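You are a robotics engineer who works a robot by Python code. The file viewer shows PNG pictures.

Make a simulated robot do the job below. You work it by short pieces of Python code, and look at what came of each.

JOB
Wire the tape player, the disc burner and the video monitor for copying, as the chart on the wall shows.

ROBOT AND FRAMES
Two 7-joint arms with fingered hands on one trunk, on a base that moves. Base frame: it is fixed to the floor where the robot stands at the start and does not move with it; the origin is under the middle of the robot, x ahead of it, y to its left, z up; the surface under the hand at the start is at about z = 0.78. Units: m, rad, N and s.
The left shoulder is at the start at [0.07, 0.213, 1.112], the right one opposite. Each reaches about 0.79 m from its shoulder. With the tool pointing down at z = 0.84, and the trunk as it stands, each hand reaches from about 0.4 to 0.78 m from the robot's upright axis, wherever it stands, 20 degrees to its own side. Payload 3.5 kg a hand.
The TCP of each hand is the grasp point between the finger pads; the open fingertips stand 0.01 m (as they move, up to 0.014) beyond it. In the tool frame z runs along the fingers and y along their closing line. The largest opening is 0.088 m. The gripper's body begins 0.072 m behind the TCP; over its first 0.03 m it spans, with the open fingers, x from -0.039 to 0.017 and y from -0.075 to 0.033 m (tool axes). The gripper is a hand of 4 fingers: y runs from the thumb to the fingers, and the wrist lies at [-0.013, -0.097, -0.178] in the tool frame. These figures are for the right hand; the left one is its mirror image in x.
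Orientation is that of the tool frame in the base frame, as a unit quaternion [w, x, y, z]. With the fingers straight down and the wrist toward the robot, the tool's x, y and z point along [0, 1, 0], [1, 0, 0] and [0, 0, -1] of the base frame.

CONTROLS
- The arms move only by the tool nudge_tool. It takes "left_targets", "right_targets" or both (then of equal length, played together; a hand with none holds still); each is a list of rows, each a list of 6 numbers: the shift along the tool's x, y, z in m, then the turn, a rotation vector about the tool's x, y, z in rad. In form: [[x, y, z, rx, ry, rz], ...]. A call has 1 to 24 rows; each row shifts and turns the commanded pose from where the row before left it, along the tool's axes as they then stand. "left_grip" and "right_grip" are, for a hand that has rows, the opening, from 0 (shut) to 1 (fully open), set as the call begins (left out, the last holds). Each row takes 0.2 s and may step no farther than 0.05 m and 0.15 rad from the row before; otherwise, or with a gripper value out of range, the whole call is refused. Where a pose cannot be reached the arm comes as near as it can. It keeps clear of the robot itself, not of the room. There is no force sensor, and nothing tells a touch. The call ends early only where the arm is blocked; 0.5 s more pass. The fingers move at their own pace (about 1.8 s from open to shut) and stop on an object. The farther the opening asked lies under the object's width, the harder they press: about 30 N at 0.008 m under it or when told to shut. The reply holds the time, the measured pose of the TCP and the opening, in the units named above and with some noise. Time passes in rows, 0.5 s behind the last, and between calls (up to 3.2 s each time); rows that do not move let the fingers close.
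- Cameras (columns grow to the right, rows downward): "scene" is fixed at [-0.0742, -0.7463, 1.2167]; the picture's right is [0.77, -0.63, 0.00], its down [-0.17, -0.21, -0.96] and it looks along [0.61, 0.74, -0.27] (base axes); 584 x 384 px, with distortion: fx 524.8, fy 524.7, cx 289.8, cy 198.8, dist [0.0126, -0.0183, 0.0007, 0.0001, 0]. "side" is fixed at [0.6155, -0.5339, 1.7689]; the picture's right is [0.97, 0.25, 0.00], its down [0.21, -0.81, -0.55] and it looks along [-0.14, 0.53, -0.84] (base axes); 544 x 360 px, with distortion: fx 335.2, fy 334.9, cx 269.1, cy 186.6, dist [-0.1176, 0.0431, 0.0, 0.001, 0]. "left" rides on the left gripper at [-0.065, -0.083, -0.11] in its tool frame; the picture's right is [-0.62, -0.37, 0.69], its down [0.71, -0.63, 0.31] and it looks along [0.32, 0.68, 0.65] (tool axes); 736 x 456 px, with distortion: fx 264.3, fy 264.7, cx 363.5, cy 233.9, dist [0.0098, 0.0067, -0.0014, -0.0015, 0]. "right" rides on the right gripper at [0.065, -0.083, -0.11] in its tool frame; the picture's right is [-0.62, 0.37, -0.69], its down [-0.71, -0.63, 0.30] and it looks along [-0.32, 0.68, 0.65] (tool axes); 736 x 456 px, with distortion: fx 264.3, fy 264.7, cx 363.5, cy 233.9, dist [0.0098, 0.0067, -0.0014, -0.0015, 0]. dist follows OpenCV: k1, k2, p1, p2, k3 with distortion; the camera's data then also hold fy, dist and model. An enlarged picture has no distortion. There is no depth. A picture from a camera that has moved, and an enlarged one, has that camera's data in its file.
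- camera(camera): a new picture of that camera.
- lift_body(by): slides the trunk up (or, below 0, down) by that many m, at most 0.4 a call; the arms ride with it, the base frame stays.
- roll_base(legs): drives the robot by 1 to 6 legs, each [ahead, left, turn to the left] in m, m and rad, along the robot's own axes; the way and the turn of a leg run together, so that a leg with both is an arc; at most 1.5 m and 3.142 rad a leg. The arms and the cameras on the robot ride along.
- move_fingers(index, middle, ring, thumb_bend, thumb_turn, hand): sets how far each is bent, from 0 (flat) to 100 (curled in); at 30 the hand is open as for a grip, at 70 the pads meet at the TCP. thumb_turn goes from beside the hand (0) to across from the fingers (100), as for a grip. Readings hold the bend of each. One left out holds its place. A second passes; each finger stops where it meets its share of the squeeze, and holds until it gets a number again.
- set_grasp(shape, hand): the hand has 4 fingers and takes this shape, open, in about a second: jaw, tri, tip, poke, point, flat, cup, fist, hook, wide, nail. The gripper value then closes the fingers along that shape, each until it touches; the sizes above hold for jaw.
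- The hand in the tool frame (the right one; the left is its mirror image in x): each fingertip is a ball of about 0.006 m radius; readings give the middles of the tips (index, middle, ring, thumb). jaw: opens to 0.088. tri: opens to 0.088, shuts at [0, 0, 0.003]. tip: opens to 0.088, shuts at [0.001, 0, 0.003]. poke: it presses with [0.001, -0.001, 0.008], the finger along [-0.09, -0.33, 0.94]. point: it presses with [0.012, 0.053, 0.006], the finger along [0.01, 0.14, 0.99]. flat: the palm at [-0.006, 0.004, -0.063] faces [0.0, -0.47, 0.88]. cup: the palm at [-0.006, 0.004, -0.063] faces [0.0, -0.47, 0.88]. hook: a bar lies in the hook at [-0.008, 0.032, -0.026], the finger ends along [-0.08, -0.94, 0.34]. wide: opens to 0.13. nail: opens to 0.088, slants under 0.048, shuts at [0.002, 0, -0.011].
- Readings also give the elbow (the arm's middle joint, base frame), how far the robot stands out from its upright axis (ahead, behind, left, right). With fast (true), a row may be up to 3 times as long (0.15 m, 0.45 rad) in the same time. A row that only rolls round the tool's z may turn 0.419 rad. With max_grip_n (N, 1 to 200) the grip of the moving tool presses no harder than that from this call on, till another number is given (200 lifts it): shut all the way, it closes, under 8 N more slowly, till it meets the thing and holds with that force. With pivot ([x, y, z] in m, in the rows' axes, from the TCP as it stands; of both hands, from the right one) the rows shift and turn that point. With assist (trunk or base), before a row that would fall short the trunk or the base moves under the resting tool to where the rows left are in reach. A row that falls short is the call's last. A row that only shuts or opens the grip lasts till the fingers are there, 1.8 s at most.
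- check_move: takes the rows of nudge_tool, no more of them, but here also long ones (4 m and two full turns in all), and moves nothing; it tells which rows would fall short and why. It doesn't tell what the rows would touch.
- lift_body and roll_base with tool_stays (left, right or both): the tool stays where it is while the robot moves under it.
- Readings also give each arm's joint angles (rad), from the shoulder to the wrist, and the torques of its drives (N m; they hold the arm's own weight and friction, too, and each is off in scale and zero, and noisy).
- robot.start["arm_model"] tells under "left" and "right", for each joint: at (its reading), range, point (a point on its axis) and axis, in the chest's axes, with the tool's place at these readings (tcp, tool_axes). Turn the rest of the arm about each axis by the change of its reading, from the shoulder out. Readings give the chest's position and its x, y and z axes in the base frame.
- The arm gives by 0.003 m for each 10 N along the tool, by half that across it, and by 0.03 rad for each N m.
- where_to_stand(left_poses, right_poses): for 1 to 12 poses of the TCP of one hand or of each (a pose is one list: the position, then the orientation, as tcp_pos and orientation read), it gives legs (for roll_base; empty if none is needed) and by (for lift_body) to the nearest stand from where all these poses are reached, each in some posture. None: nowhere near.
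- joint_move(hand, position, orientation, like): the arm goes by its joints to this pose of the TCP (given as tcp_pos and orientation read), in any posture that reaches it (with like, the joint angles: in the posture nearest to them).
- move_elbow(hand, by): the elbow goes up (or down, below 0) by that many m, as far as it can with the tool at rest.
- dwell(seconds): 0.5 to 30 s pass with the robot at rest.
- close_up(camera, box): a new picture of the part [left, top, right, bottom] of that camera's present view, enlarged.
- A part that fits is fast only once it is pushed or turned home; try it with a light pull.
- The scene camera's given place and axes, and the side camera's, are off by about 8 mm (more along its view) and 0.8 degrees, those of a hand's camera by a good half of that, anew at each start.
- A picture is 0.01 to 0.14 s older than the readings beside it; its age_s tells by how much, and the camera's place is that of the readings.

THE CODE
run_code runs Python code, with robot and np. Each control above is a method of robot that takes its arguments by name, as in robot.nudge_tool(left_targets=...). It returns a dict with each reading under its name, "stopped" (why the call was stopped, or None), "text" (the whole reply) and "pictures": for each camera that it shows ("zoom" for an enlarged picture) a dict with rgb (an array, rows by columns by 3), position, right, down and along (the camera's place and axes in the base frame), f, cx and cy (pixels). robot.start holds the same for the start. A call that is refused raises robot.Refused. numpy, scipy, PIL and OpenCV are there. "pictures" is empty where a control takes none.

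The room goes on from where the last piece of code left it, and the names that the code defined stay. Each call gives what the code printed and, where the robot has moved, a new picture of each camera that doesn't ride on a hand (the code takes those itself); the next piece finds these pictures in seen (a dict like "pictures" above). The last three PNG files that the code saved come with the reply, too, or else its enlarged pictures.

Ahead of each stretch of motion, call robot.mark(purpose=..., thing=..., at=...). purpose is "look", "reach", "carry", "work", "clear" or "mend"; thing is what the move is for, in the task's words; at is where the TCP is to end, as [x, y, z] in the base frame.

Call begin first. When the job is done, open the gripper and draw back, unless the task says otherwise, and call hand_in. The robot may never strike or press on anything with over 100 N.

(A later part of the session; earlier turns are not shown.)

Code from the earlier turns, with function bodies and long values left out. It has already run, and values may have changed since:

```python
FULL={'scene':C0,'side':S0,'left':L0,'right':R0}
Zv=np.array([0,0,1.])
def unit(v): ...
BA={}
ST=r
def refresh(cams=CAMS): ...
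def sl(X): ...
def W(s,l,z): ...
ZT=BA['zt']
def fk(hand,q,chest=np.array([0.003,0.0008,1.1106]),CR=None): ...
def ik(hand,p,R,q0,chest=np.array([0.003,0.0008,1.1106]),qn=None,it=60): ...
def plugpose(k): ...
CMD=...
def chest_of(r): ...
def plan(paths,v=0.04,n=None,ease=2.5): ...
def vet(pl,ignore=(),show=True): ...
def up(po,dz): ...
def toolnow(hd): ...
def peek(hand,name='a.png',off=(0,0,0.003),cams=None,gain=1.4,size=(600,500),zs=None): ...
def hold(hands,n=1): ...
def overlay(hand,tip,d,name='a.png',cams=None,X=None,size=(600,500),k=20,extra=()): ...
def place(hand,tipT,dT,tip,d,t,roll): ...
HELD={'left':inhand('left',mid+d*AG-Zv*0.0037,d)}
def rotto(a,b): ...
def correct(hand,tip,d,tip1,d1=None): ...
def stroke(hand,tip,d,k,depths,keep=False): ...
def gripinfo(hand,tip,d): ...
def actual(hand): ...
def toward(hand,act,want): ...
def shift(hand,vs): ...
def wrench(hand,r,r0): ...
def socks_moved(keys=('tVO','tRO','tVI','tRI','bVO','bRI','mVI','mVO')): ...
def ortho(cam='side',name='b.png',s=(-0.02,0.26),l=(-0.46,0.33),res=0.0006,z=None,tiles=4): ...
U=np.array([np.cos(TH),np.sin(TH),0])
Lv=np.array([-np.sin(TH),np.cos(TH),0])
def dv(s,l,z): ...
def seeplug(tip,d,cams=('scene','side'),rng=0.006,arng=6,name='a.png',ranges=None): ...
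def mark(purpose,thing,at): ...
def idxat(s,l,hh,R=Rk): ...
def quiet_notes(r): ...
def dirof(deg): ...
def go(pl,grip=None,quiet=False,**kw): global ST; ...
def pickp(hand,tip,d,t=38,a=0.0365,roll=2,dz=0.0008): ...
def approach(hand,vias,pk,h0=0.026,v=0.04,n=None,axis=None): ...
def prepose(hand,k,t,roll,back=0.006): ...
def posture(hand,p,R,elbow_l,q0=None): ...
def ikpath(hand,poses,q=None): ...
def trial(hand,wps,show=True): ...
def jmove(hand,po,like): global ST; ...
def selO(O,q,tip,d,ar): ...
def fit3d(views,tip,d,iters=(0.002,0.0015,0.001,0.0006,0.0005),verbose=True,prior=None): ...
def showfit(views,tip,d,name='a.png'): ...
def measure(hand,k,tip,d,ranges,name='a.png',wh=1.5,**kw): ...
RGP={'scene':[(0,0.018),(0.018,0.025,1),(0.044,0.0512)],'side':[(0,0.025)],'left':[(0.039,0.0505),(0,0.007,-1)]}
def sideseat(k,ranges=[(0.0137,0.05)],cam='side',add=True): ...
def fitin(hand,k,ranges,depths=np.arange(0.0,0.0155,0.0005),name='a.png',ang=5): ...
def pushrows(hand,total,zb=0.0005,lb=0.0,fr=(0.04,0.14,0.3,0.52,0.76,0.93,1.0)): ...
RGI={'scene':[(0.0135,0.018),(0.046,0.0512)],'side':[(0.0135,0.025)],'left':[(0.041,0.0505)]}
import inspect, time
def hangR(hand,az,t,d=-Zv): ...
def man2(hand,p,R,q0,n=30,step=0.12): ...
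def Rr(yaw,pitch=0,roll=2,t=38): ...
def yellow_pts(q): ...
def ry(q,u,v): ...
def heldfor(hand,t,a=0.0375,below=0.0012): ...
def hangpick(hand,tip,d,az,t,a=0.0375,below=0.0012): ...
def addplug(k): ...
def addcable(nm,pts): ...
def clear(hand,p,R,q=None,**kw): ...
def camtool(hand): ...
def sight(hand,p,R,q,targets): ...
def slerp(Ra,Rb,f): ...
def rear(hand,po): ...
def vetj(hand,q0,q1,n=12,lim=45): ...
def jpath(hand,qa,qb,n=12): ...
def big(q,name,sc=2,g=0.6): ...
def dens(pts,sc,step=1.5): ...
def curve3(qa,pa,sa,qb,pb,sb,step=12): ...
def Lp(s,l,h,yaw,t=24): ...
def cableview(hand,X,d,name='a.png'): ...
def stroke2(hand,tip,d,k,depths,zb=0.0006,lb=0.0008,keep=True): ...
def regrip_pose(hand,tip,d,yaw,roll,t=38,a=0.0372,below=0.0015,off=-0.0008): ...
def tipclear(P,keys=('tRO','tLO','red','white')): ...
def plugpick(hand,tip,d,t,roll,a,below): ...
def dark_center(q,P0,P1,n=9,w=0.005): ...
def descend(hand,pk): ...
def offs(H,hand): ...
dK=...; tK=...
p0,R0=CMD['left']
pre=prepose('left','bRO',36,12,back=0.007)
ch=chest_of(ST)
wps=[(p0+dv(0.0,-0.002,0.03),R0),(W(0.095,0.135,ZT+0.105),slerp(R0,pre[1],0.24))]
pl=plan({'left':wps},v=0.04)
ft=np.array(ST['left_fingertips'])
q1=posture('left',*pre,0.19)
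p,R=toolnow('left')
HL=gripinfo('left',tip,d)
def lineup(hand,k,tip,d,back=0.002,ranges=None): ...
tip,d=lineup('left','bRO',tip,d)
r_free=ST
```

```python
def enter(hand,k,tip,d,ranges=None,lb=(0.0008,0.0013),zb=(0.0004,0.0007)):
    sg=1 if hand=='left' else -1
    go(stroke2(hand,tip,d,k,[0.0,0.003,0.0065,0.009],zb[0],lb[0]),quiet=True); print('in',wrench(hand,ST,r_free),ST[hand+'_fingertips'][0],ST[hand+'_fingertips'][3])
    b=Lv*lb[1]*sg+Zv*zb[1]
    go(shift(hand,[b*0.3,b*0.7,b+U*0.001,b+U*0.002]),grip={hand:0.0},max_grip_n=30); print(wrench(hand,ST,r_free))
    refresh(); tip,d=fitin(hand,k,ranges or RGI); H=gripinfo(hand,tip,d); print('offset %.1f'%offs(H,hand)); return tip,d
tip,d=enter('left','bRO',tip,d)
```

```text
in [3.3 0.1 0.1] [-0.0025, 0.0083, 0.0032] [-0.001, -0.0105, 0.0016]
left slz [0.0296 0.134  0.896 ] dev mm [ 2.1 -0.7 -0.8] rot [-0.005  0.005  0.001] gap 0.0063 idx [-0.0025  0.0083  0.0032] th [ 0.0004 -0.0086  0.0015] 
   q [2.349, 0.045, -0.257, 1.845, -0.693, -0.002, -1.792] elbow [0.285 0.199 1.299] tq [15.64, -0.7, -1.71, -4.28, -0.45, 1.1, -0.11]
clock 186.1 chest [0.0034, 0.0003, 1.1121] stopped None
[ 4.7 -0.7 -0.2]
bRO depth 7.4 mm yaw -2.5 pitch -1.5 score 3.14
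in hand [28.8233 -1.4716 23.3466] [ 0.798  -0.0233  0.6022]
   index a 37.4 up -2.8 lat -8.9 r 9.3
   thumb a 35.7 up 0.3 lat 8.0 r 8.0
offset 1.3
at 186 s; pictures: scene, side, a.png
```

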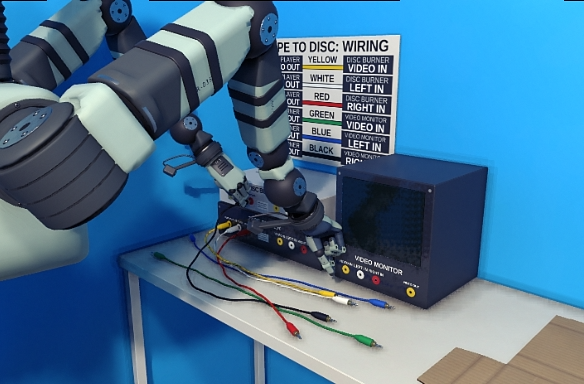

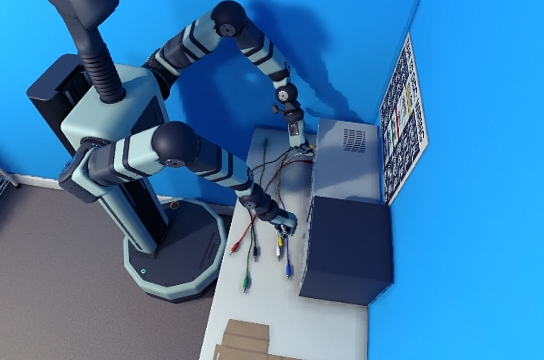

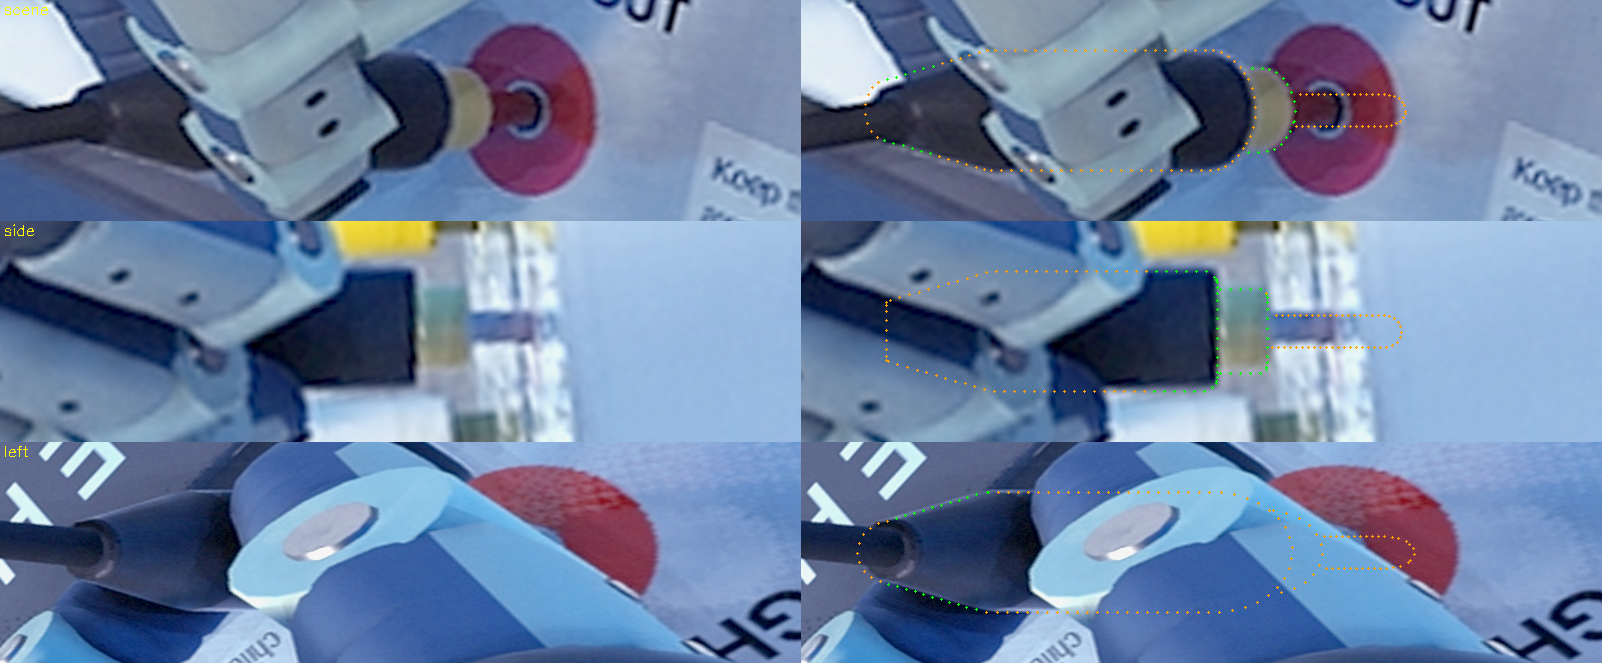

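```python
def press(hand,k,total,zb,lb,ranges=None,early=True):
    fr=(0.12,0.42,0.78,1.0) if total>0.006 else (0.3,0.75,1.0)
    fb=[min(1,f*2.5) if early else f for f in fr]
    go(shift(hand,[U*total*f+(Zv*zb+Lv*lb)*g for f,g in zip(fr,fb)])); print('force',wrench(hand,ST,r_free))
    refresh(); tip,d=fitin(hand,k,ranges or RGI); H=gripinfo(hand,tip,d); print('offset %.1f'%offs(H,hand)); return tip,d
tip,d=press('left','bRO',0.009,0.0,-0.001)
```

```text
left slz [0.0233 0.1323 0.8977] dev mm [ 4.8 -1.4  0.9] rot [-0.003  0.01  -0.004] gap 0.0063 idx [-0.0025  0.0083  0.0032] th [-0.0025 -0.0092  0.0007] 
   q [2.335, 0.047, -0.251, 1.805, -0.689, -0.024, -1.773] elbow [0.278 0.2   1.293] tq [17.32, -0.27, -2.51, -6.1, -0.06, 2.1, -0.29]
clock 187.3 chest [0.0027, -0.0002, 1.1125] stopped None
force [ 9.4 -1.8 -1.6]
bRO depth 13.4 mm yaw 0.8 pitch -1.5 score 3.73
in hand [27.4356 -3.4851 23.7836] [ 0.7903 -0.0811  0.6073]
   index a 37.1 up -1.9 lat -8.8 r 9.0
   thumb a 37.2 up 0.1 lat 8.8 r 8.8
offset 2.1
at 187 s; pictures: scene, side, a.png
```

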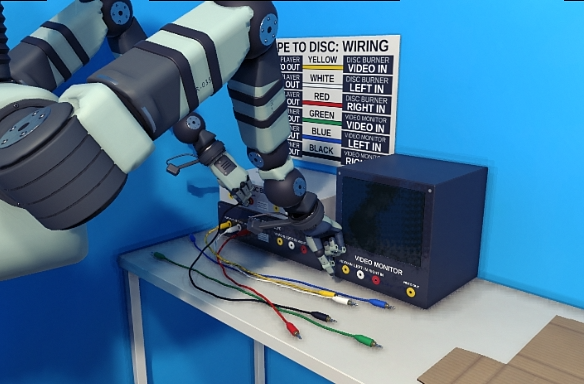

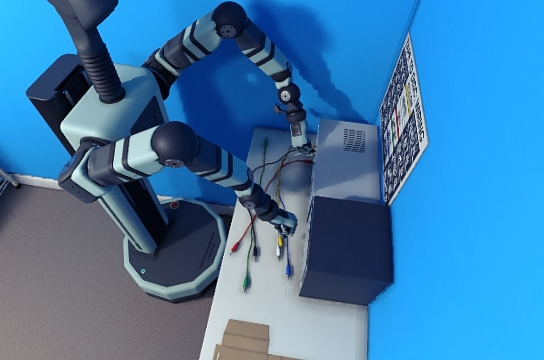

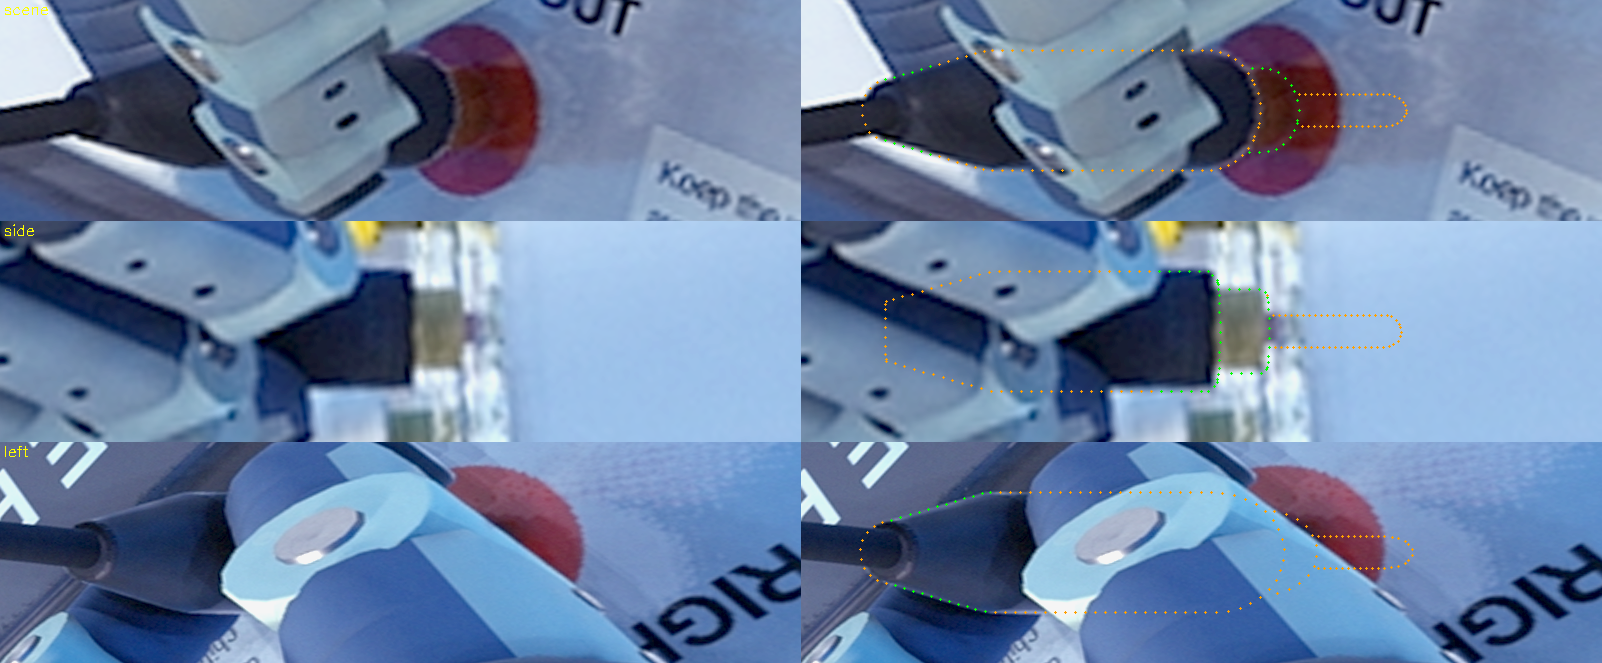

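```python
tip,d=press('left','bRO',0.003,-0.0003,0.0006)
go(pushrows('left',-0.0115,-0.0012,-0.001,fr=(.45,.85,1))); print(wrench('left',ST,r_free))
refresh(); tip,d=fitin('left','bRO',RGI,name='b.png'); socks_moved(('bVO','bLO','bVI','tVI','tRI','mVI','mVO'))
o=ortho('side','c.png')
```

```text
left slz [0.0209 0.1333 0.8965] dev mm [ 5.3 -1.1 -0. ] rot [-0.006  0.009 -0.001] gap 0.0064 idx [-0.0025  0.0083  0.0032] th [-0.0025 -0.0092  0.0007] 
   q [2.328, 0.049, -0.25, 1.798, -0.689, -0.026, -1.772] elbow [0.278 0.198 1.294] tq [16.81, -0.28, -2.56, -6.68, 0.05, 2.21, -0.32]
clock 188.0 chest [0.0016, 0.0, 1.1115] stopped None
force [10.9 -1.5 -0.3]
bRO depth 14.5 mm yaw 0.2 pitch -0.2 score 3.97
in hand [28.0617 -3.0411 23.1102] [ 0.8042 -0.0761  0.5895]
   index a 37.2 up -2.0 lat -8.5 r 8.8
   thumb a 37.3 up 0.0 lat 9.0 r 9.0
offset 2.0
left slz [0.0236 0.1333 0.8938] dev mm [-3.4  0.  -1.5] rot [-0.003 -0.002  0.001] gap 0.0069 idx [-0.0025  0.0083  0.0032] th [ 0.0013 -0.0098  0.0014] 
   q [2.342, 0.044, -0.255, 1.834, -0.689, 0.003, -1.791] elbow [0.282 0.201 1.296] tq [14.39, -1.51, -1.56, -0.84, -0.79, -0.21, 0.02]
clock 189.1 chest [0.0042, 0.0012, 1.112] stopped None
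[-3.3 -1.1 -0.8]
bRO depth 14.4 mm yaw -1.2 pitch 0.5 score 3.83
sockets seen off (l,z) mm {'tVI': [-0.1, 0.0], 'tRI': [-0.1, 0.0], 'mVI': [0.1, 0.0], 'mVO': [-0.0, -0.0]}
at 189 s; pictures: scene, side, a.png, b.png, c.png
```

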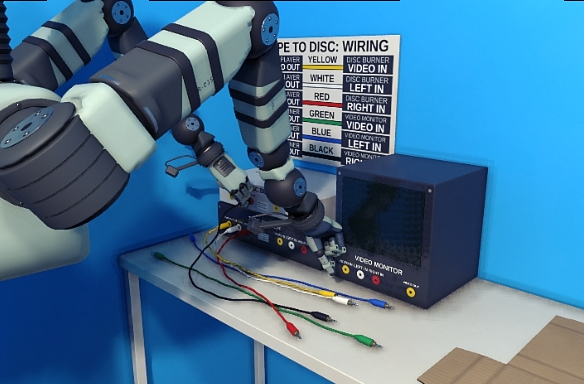

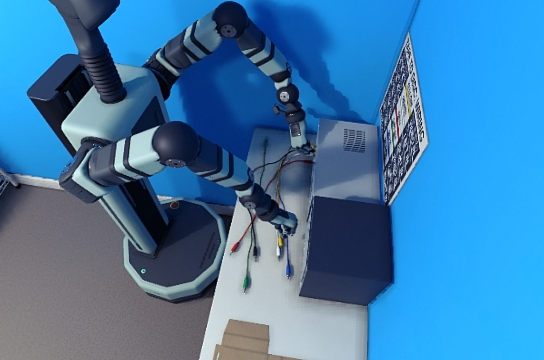

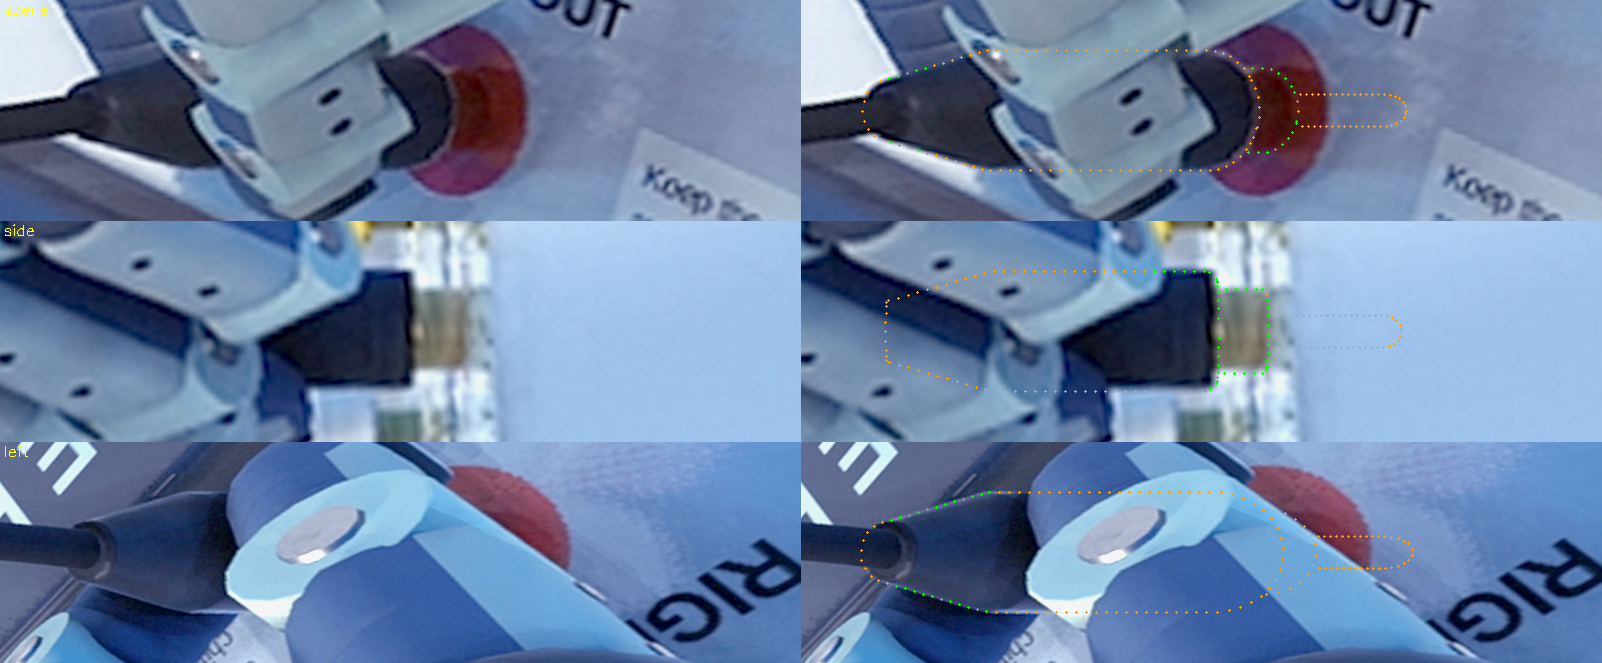

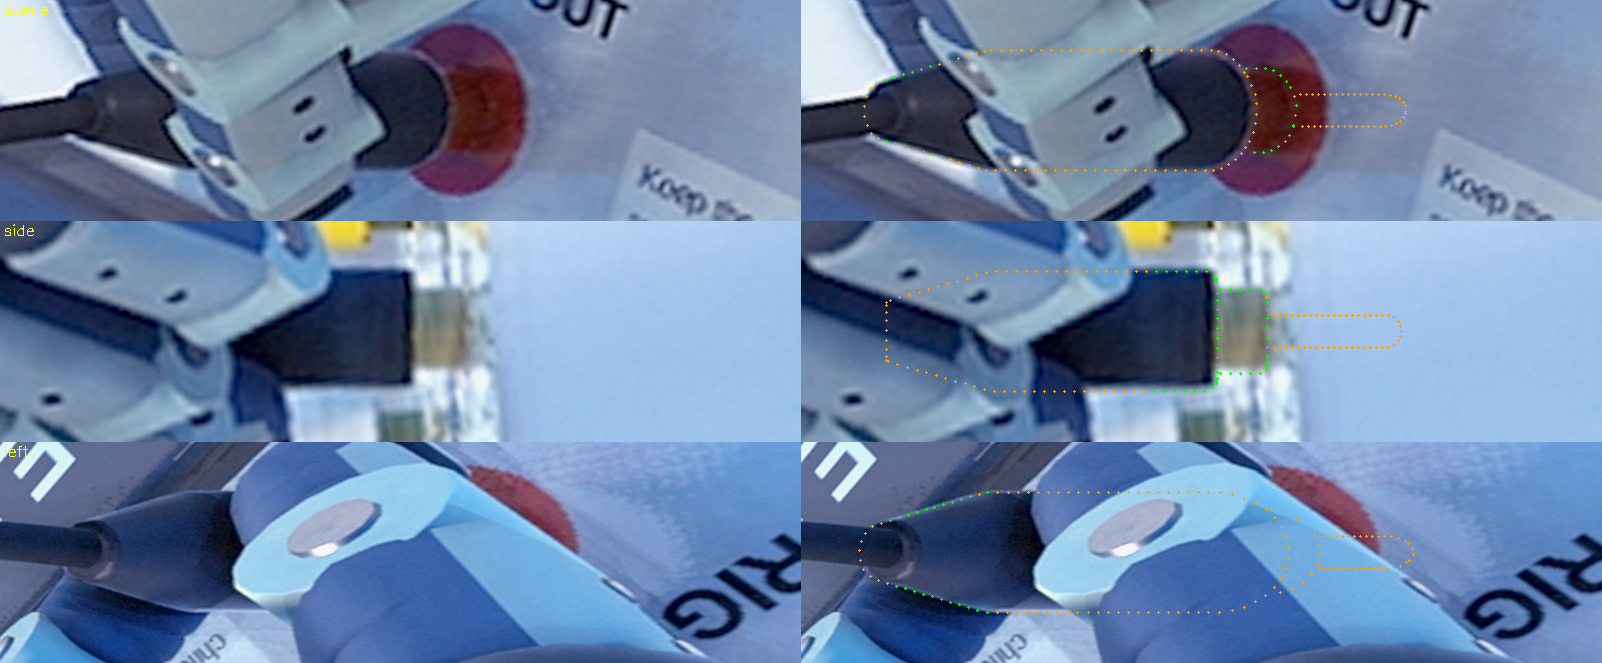

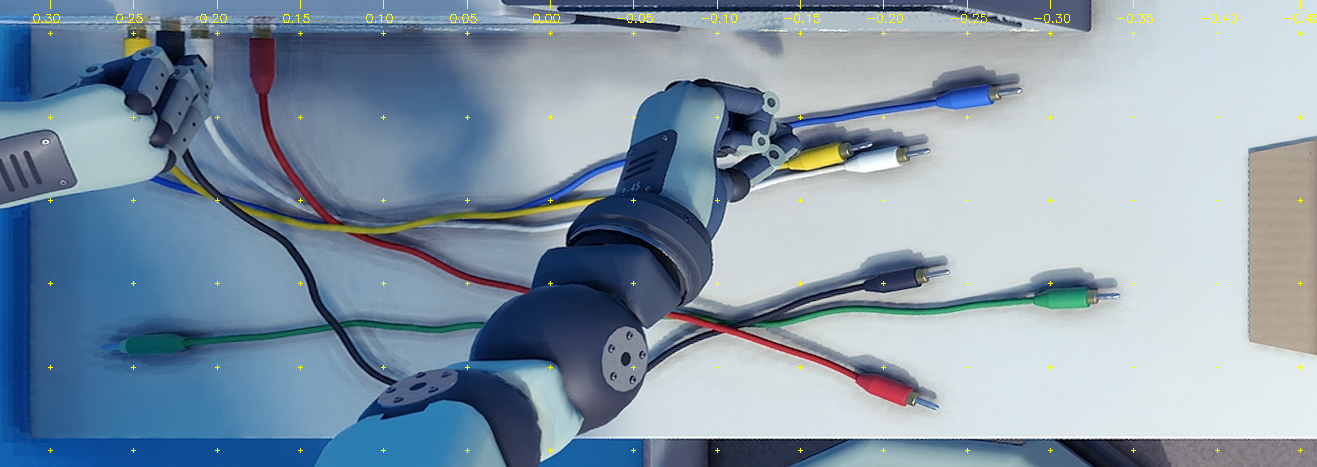

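```python
addplug('bRO')
addcable('black',[(0.038,.134,.114),(0.07,.13,.105),(0.105,.112,.075),(0.135,.105,.04),(0.17,.115,.012),(0.21,.09,.003)])
tB,dB=seeplug(W(0.0554,0.303,ZT+0.006),dirof(65),cams=('scene',),rng=0.004,arng=4,name='b.png')
tG,dG=seeplug(*plugpose('green_L'),name='c.png')
pk=pickp('left',tB,dB); p0,R0=CMD['left']
vias=[(p0+dv(0.006,0.0,0.02),R0),(W(0.07,0.20,ZT+0.125),slerp(R0,pk[1],0.5))]
pl={'left':approach('left',vias,pk,v=0.046)}; vet(pl)
q=ikpath('left',pl['left']); print(sl(fk('left',q,chest_of(ST))[2][3]))
q=np.array(ST['left_joint angles'])
for po in pl['left']:
    q,_=ik('left',*po,q,ch); print(sl(po[0]).round(3),sl(fk('left',q,ch)[2][3]).round(3),clear('left',*po,q,chest=ch)['wallL'])
```

```text
plug tip [0.055  0.3022 0.7868] yaw 63.9 moved [-0.5 -0.2 -1.1] score 3.65
plug tip [0.1878 0.2664 0.7868] yaw 92.6 moved [ 0.2  0.  -0.3] score 3.29
left 15 rows; ikerr 0.0001 q [ 2.05 -0.11 -0.19  2.04  0.17  0.77 -0.41] {'tape': (35, 0, 0), 'burner': (19, 9, 0), 'wallL': (35, 22, 2), 'table': (1, 0, 14), 'tLO': (33, 4, 14), 'white': (27, 4, 14), 'tVO': (12, 5, 14), 'yellow': (2, 5, 14), 'bRO': (4, 0, 0), 'black': (7, 0, 2)} | ['every row is in reach']
[0.2414 0.1473 1.2226]
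[0.029 0.133 0.905] [0.283 0.197 1.304] (37, 22)
[0.045 0.14  0.915] [0.295 0.197 1.318] (36, 22)
[0.055 0.154 0.913] [0.301 0.197 1.324] (35, 22)
[0.062 0.168 0.911] [0.305 0.196 1.328] (35, 22)
[0.067 0.182 0.909] [0.308 0.194 1.33 ] (36, 22)
[0.07  0.196 0.907] [0.308 0.189 1.33 ] (40, 22)
[0.07  0.21  0.902] [0.306 0.183 1.328] (45, 22)
[0.071 0.225 0.894] [0.301 0.175 1.322] (51, 27)
[0.071 0.239 0.884] [0.293 0.165 1.312] (51, 27)
[0.071 0.253 0.868] [0.282 0.155 1.297] (49, 1)
[0.072 0.266 0.841] [0.265 0.148 1.271] (38, 1)
[0.072 0.268 0.815] [0.251 0.147 1.247] (36, 1)
[0.072 0.268 0.803] [0.246 0.148 1.236] (36, 1)
[0.072 0.268 0.794] [0.242 0.148 1.227] (36, 1)
[0.072 0.268 0.789] [0.24  0.148 1.223] (36, 1)
at 189 s; pictures: scene, side, b.png, c.png
```

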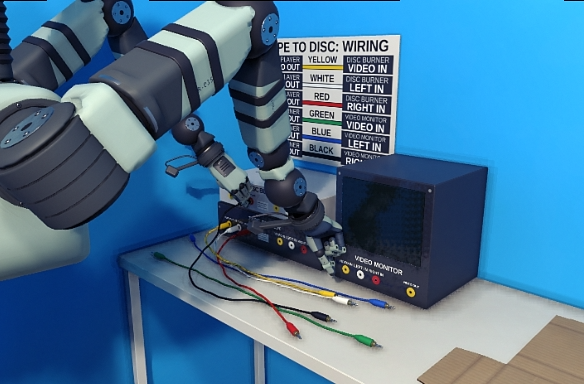

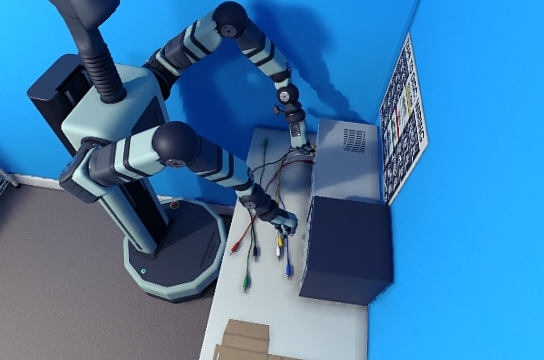

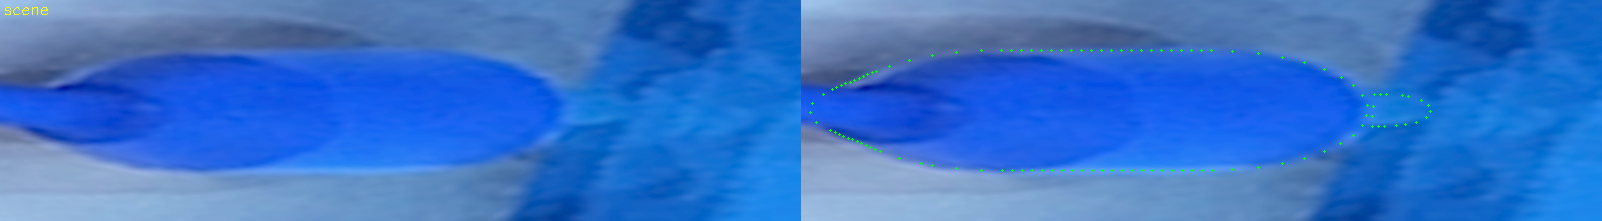

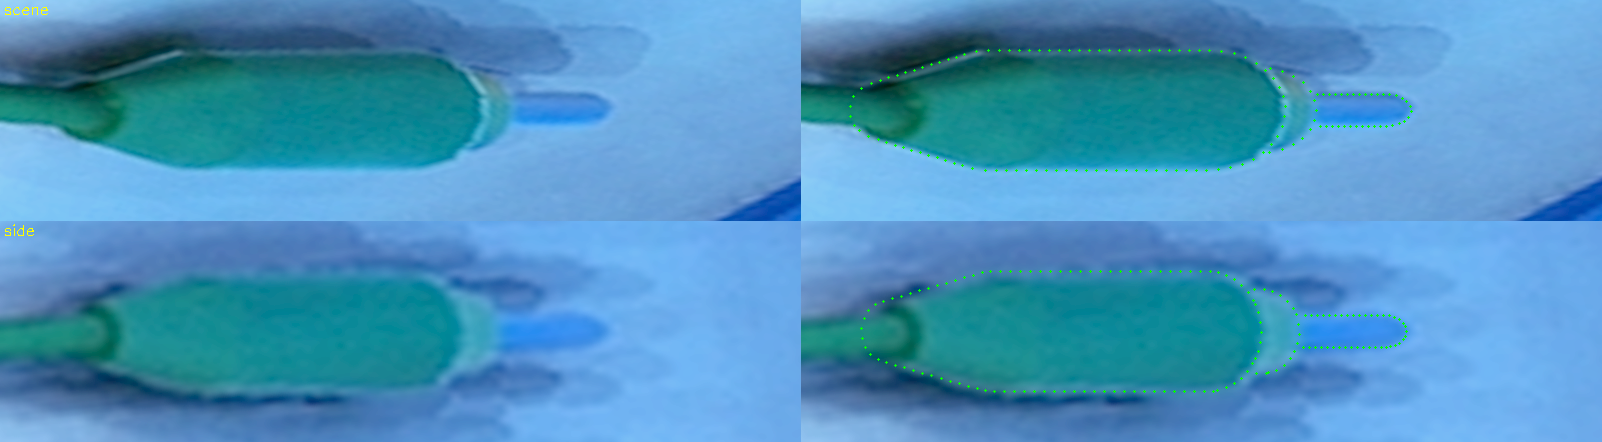

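```python
mark('clear','black plug in disc burner RIGHT OUT',vias[0][0])
go(shift('left',[U*0.002,U*0.002+Zv*0.001]),grip={'left':0.22},quiet=True)
p0,R0=CMD['left']
vias=[(p0+dv(0.007,0.0,0.02),R0),(W(0.07,0.20,ZT+0.125),slerp(R0,pk[1],0.5))]
pl={'left':approach('left',vias,pk,v=0.046)}
mark('reach','blue lead, left-hand plug',pk[0])
go(pl)
refresh()
tB,dB=seeplug(tB,dB,cams=('left',),rng=0.003,arng=0.1,ranges={'left':[(0.028,0.052)]},name='b.png')
gripinfo('left',tB,dB); overlay('left',tB,dB,'a.png')
sideseat('bRO'); sideseat('bRO',cam='scene'); socks_moved(('bVO','bLO','bVI'))
```

```text
left slz [0.0726 0.2674 0.7906] dev mm [ 0.9 -0.5  1.5] rot [-0.003 -0.002 -0.001] gap 0.0185 idx [-0.0006  0.0161  0.0028] th [-0.0002 -0.0167  0.003 ] 
   q [2.061, -0.112, -0.199, 2.056, 0.157, 0.782, -0.421] elbow [0.243 0.147 1.228] tq [12.91, 0.17, -2.59, 0.18, 0.2, 0.2, 0.03]
clock 193.5 chest [0.0032, 0.0005, 1.1119] stopped None
plug tip [0.057  0.3036 0.7868] yaw 65.3 moved [0.3 1.8 1.4] score 3.61
in hand [28.7798 -0.7573 26.2995] [ 0.7891 -0.0268  0.6137]
   index a 38.1 up 0.5 lat -15.8 r 15.9
   thumb a 36.7 up 0.6 lat 16.9 r 16.9
bRO side axial 0.45 lateral -0.40 mm, angle 0.6, score 4.98
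bRO scene axial 0.10 lateral -0.05 mm, angle -0.0, score 5.07
sockets seen off (l,z) mm {'bVO': [-0.1, 0.0]}
at 194 s; pictures: scene, side, b.png, a.png
```

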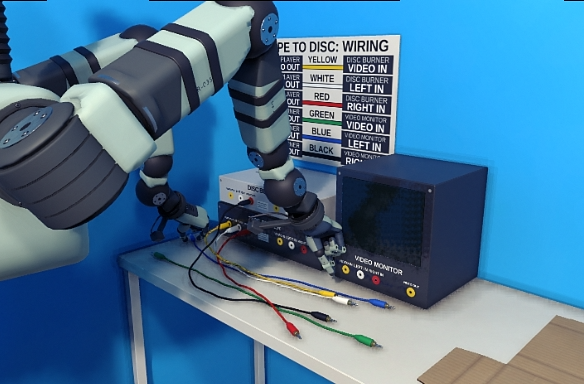

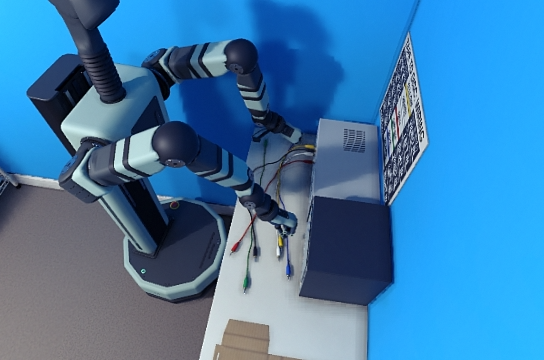

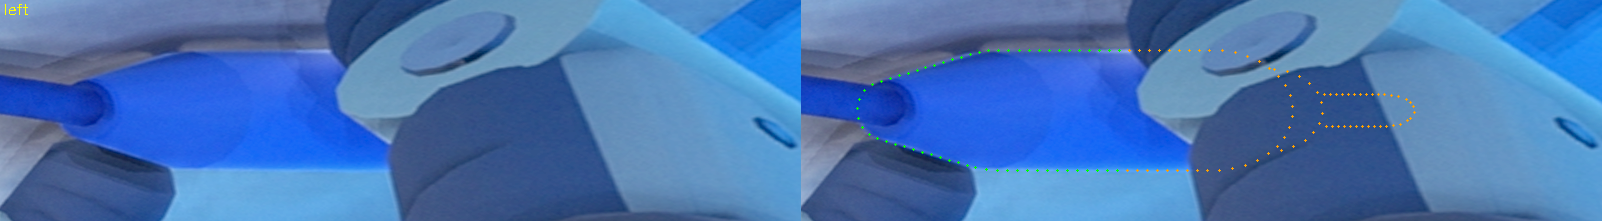

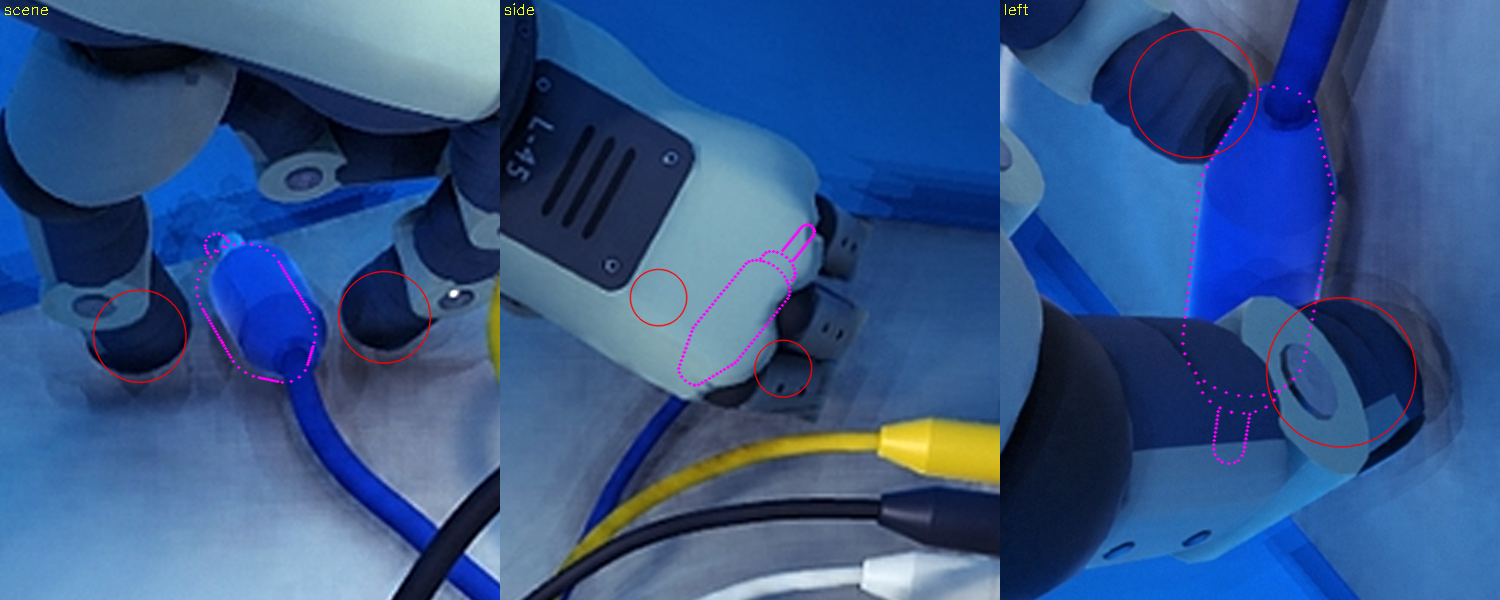

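```python
go(shift('left',[dv(-0.0008,0,0)]*2),grip={'left':0.0},max_grip_n=7)
time.sleep(1); refresh()
tB,dB=measure('left',None,tB+dv(-0.0015,0,0),dB,{'scene':[(0,0.006),(0.0185,0.024),(0.041,0.0515)],'left':[(0.037,0.0505)]},name='b.png',iters=(0.002,0.002,0.0015,0.001,0.0006))
print(sl(tB)-[0,0,ZT],sl(tB-dB*0.037)-[0,0,ZT])
HL=gripinfo('left',tB,dB); print(offs(HL,'left')); overlay('left',tB,dB,'a.png')
```

```text
left slz [0.0712 0.2687 0.791 ] dev mm [0.3 0.7 1.9] rot [-0.003 -0.002 -0.001] gap 0.0051 idx [0.0004 0.0101 0.004 ] th [-0.0002 -0.0081  0.002 ] 
   q [2.059, -0.112, -0.201, 2.053, 0.157, 0.778, -0.422] elbow [0.243 0.147 1.228] tq [13.1, -0.16, -2.32, 1.01, 0.11, -0.07, 0.06]
clock 194.8 chest [0.0031, 0.0004, 1.1119] stopped None
state fix left ['bVO', 'bLO'] [-0.   0.9 -0.6 -0.3  0.6  0.8] res [ 0.1  0.2  0.  -0.1]
fit [('scene', 167, 194, 0.13), ('left', 81, 81, 0.06)] sd [0.06 0.08 0.06 0.04 0.04]
[0.0539 0.3037 0.0055] [0.0698 0.2703 0.0058]
in hand [28.5116  0.2395 27.4521] [ 0.7831 -0.0135  0.6218]
   index a 36.7 up 0.9 lat -9.4 r 9.4
   thumb a 38.2 up 2.1 lat 8.9 r 9.1
3.7703144692730097
at 195 s; pictures: scene, side, b.png, a.png
```

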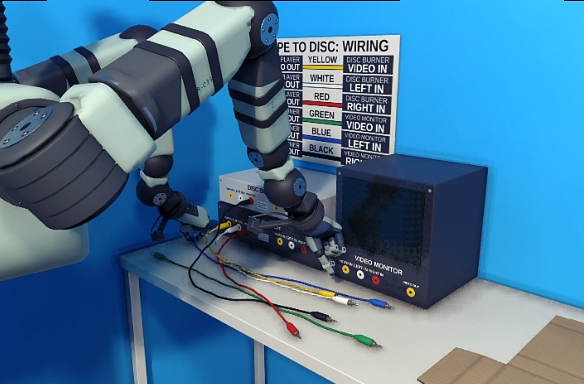

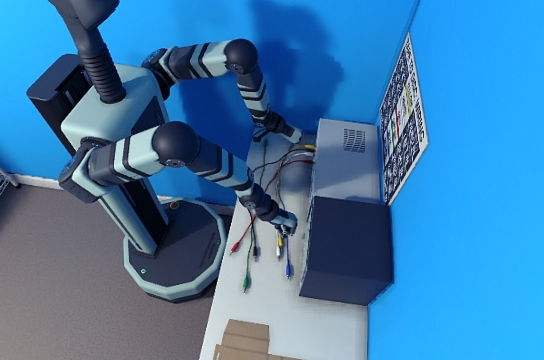

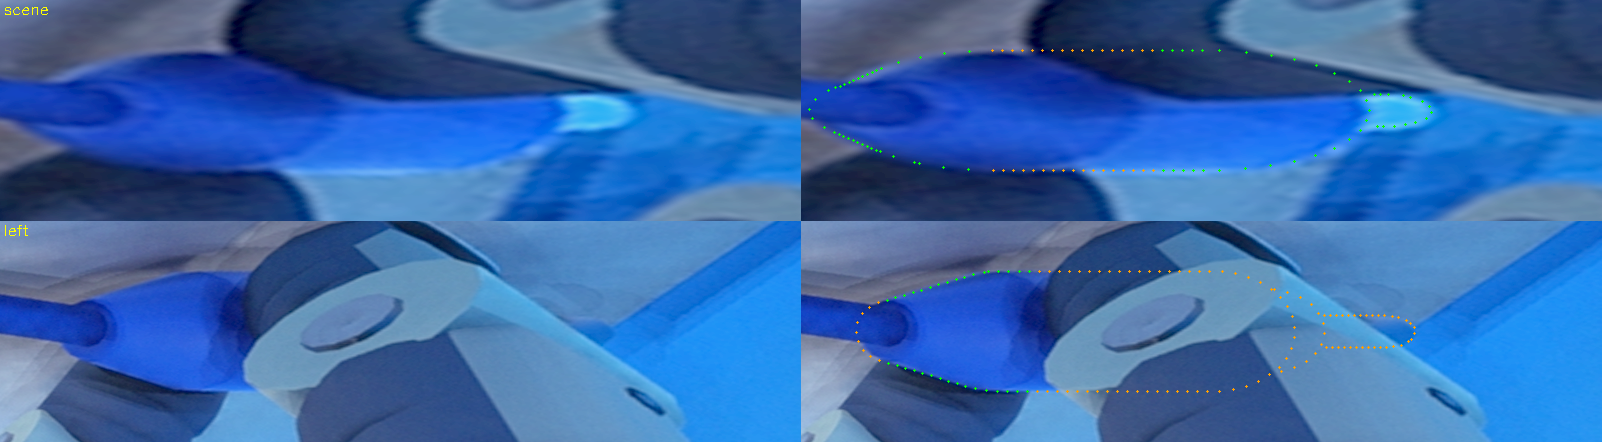

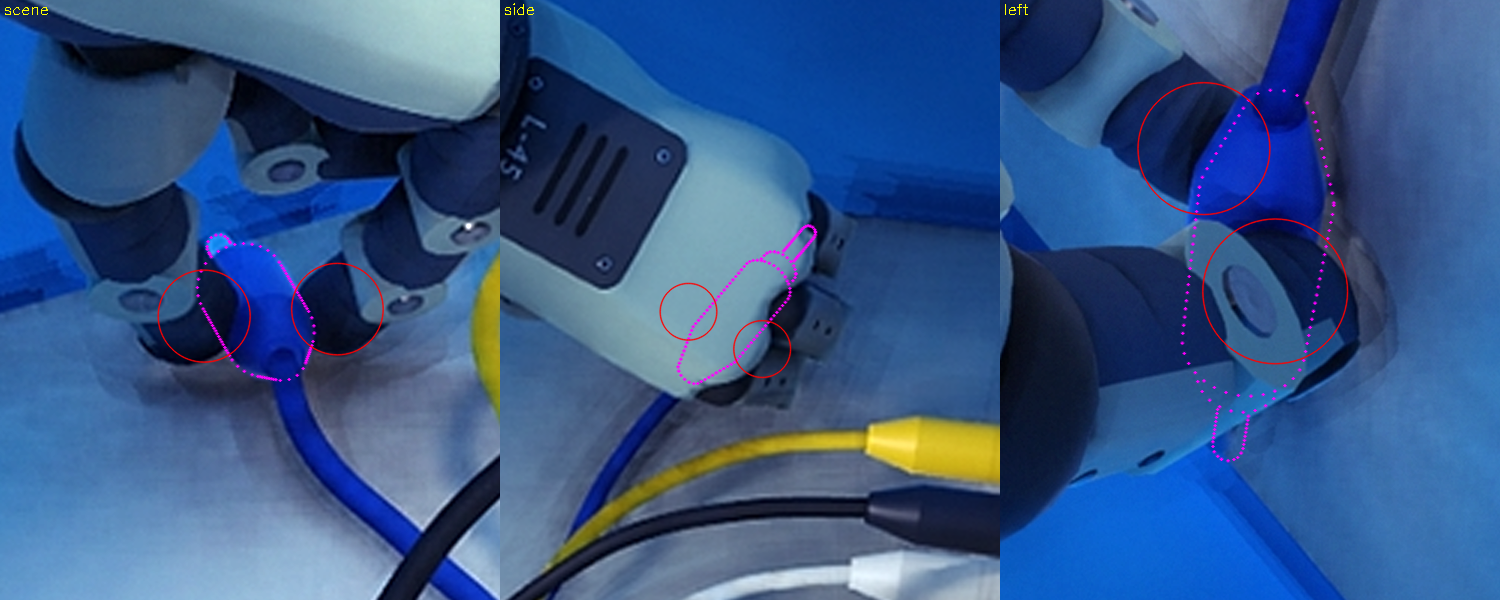

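```python
HELD['left']=(HL[0]+np.array([0,0,0.0003]),HL[1])
def seatpose(hand,C,yaw,top,t=38,roll=2,a=0.037):
    d=dirof(yaw); return place(hand,*HELD[hand],C+Zv*top+d*a,d,t,roll)
C=tG-dG*0.030
sp=seatpose('left',C,78,0.0125); p0,R0=CMD['left']
sp=(sp[0]-Zv*0.0008,sp[1])
pl=plan({'left':[(p0+dv(0.008,-0.002,0.016),R0),(W(0.14,0.248,ZT+0.036),slerp(R0,sp[1],0.6)),up(sp,0.009),sp]},v=0.024); vet(pl)
print(sl(fk('left',ikpath('left',pl['left']),ch)[2][3]))
mark('work','blue plug, seated deeper in the fingers',sp[0])
go(pl,max_grip_n=9)
refresh()
p,R=camtool('left'); tip=p+R@HELD['left'][0]; d=R@HELD['left'][1]
RS={'scene':[(0,0.006),(0.0185,0.024),(0.041,0.0515)],'left':[(0.037,0.0505),(0,0.004)]}
tB,dB=measure('left',None,tip,d,RS,name='b.png',iters=(0.002,0.002,0.0015,0.001,0.0006))
print('pinch point vs green axis',(sl(tB-dB*0.037)-sl(C))*1000)
HL=gripinfo('left',tB,dB); print(offs(HL,'left')); overlay('left',tB,dB,'a.png')
```

```text
left 8 rows; ikerr 0.0001 q [ 2.03 -0.4   0.14  2.38  0.91  0.68  0.57] {'wallL': (37, 1, 0), 'table': (6, 0, 0), 'tLO': (35, 4, 0), 'white': (30, 4, 0), 'tVO': (14, 5, 0), 'yellow': (5, 5, 0)} | ['every row is in reach']
[0.2697 0.0585 1.2089]
left slz [0.1884 0.2336 0.8039] dev mm [ 0.8 -0.4  1.4] rot [-0.001  0.002 -0.006] gap 0.0032 idx [0.0004 0.0101 0.004 ] th [ 0.0001 -0.0087  0.0035] 
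   q [2.0, -0.23, 0.257, 2.389, 1.121, 0.71, 0.559] elbow [0.252 0.101 1.205] tq [11.5, 0.39, -1.01, 2.49, 0.44, -0.06, 0.06]
clock 196.9 chest [0.0039, -0.0006, 1.1129] stopped None
state fix left ['bVO', 'bLO'] [-0.3 -0.3  0.3  0.1 -0.6 -0.2] res [ 0.1  0.7 -0.1 -0.6]
fit [('scene', 136, 208, 0.21), ('left', 112, 126, 0.07)] sd [0.09 0.12 0.07 0.04 0.04]
pinch point vs green axis [ 2.1868 -1.7169 12.9972]
in hand [26.5015 -1.2895 26.272 ] [ 0.7767 -0.0073  0.6298]
   index a 34.4 up 0.9 lat -11.1 r 11.2
   thumb a 34.8 up 1.1 lat 7.7 r 7.7
3.715242113983282
at 197 s; pictures: scene, side, b.png, a.png
```

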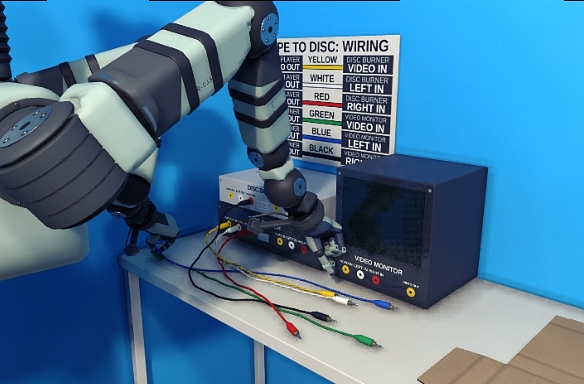

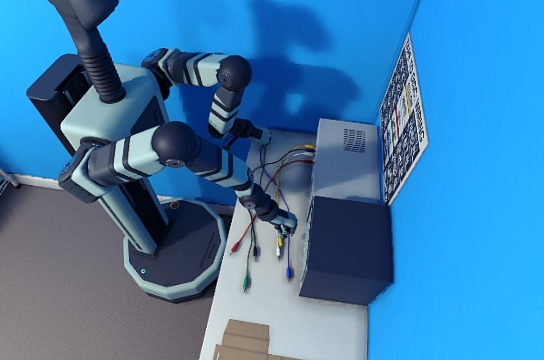

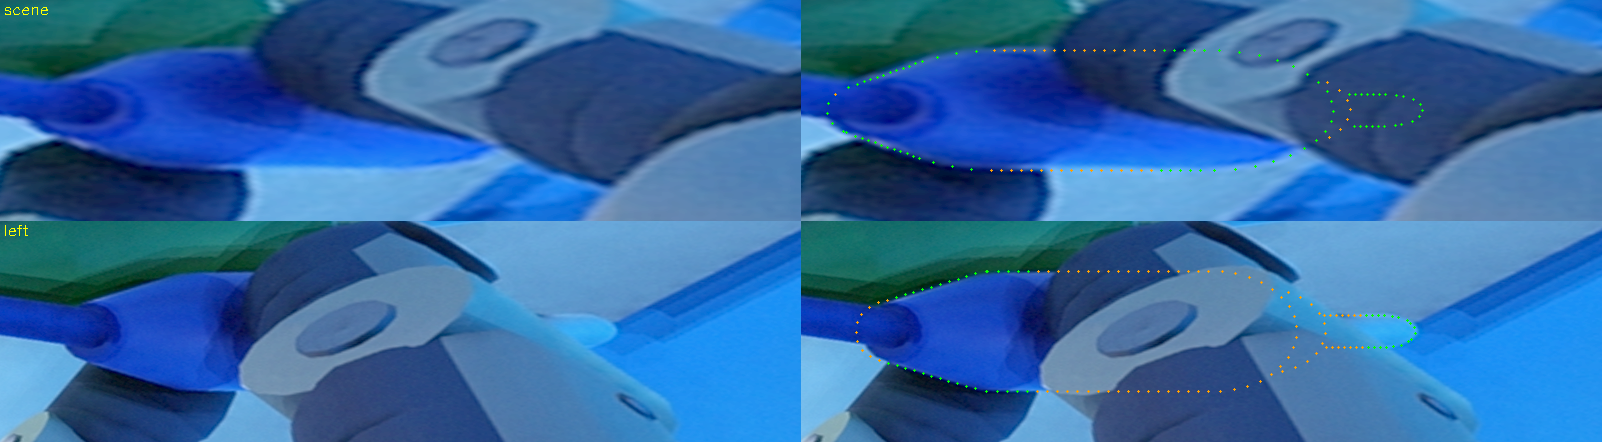

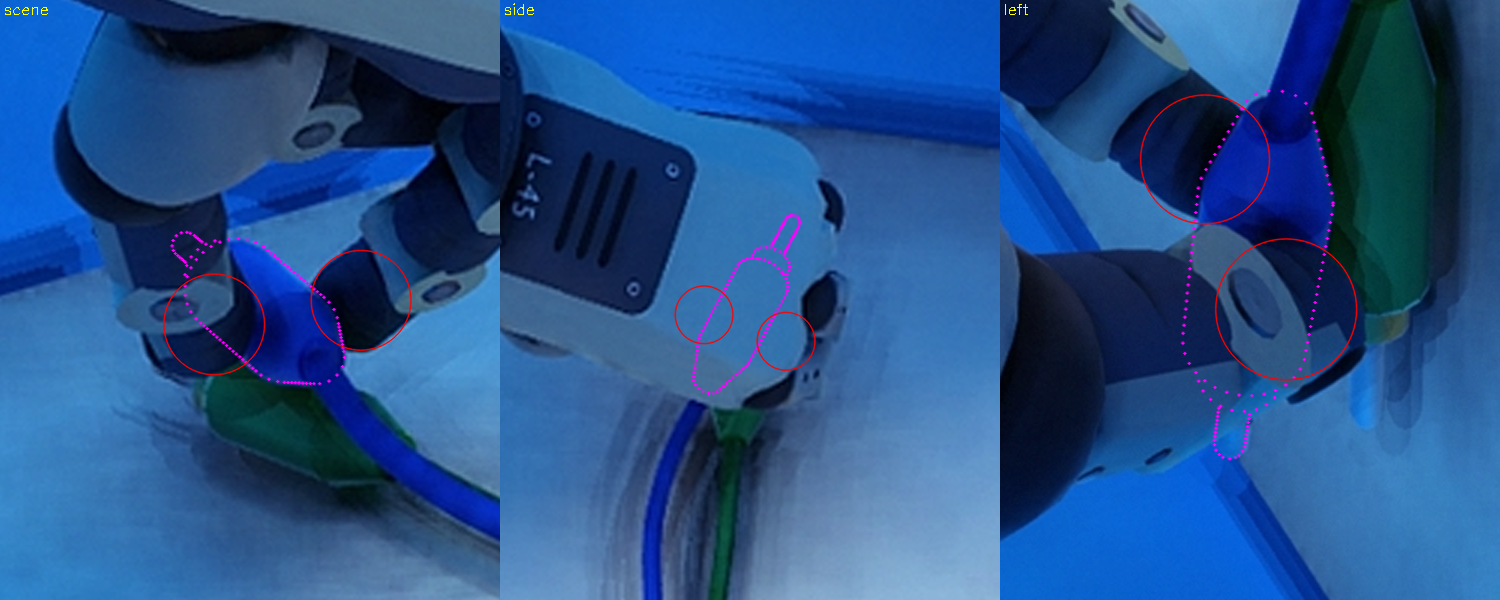

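```python
import inspect
refresh()
ortho('side','b.png')
peek('left','a.png')
big(FULL['scene'],'c.png',2,0.8)
print(sl(CMD['left'][0]),sl(C),sl(tB),dB, sl(tG),dG)
print(ST['left_fingertips'],ST['left_opening'] if 'left_opening' in ST else [k for k in ST])
```

```text
[0.1876 0.234  0.8025] [0.1865 0.2364 0.7868] [0.1805 0.2708 0.7993] [ 0.1116  0.9937 -0.0134] [0.1878 0.2664 0.7868] [-0.1535  0.9882  0.    ]
[[0.0004, 0.0101, 0.004], [0.0075, -0.0021, -0.0472], [0.0214, -0.0037, -0.0529], [0.0001, -0.0087, 0.0035]] ['stopped', 'text', 'clock', 'left_tcp_pos', 'left_orientation', 'left_finger_gap', 'left_shape', 'left_bend', 'left_fingertips', 'left_joint angles', 'left_joint torques', 'left_elbow', 'right_tcp_pos', 'right_orientation', 'right_finger_gap', 'right_shape', 'right_bend', 'right_fingertips', 'right_joint angles', 'right_joint torques', 'right_elbow', "left joints allow a turn about the tool's z of", 'trunk travel left (down, up)', 'robot x, y, heading', 'stands out', 'chest position', 'chest axes', 'pictures']
at 197 s; pictures: b.png, a.png, c.png
```

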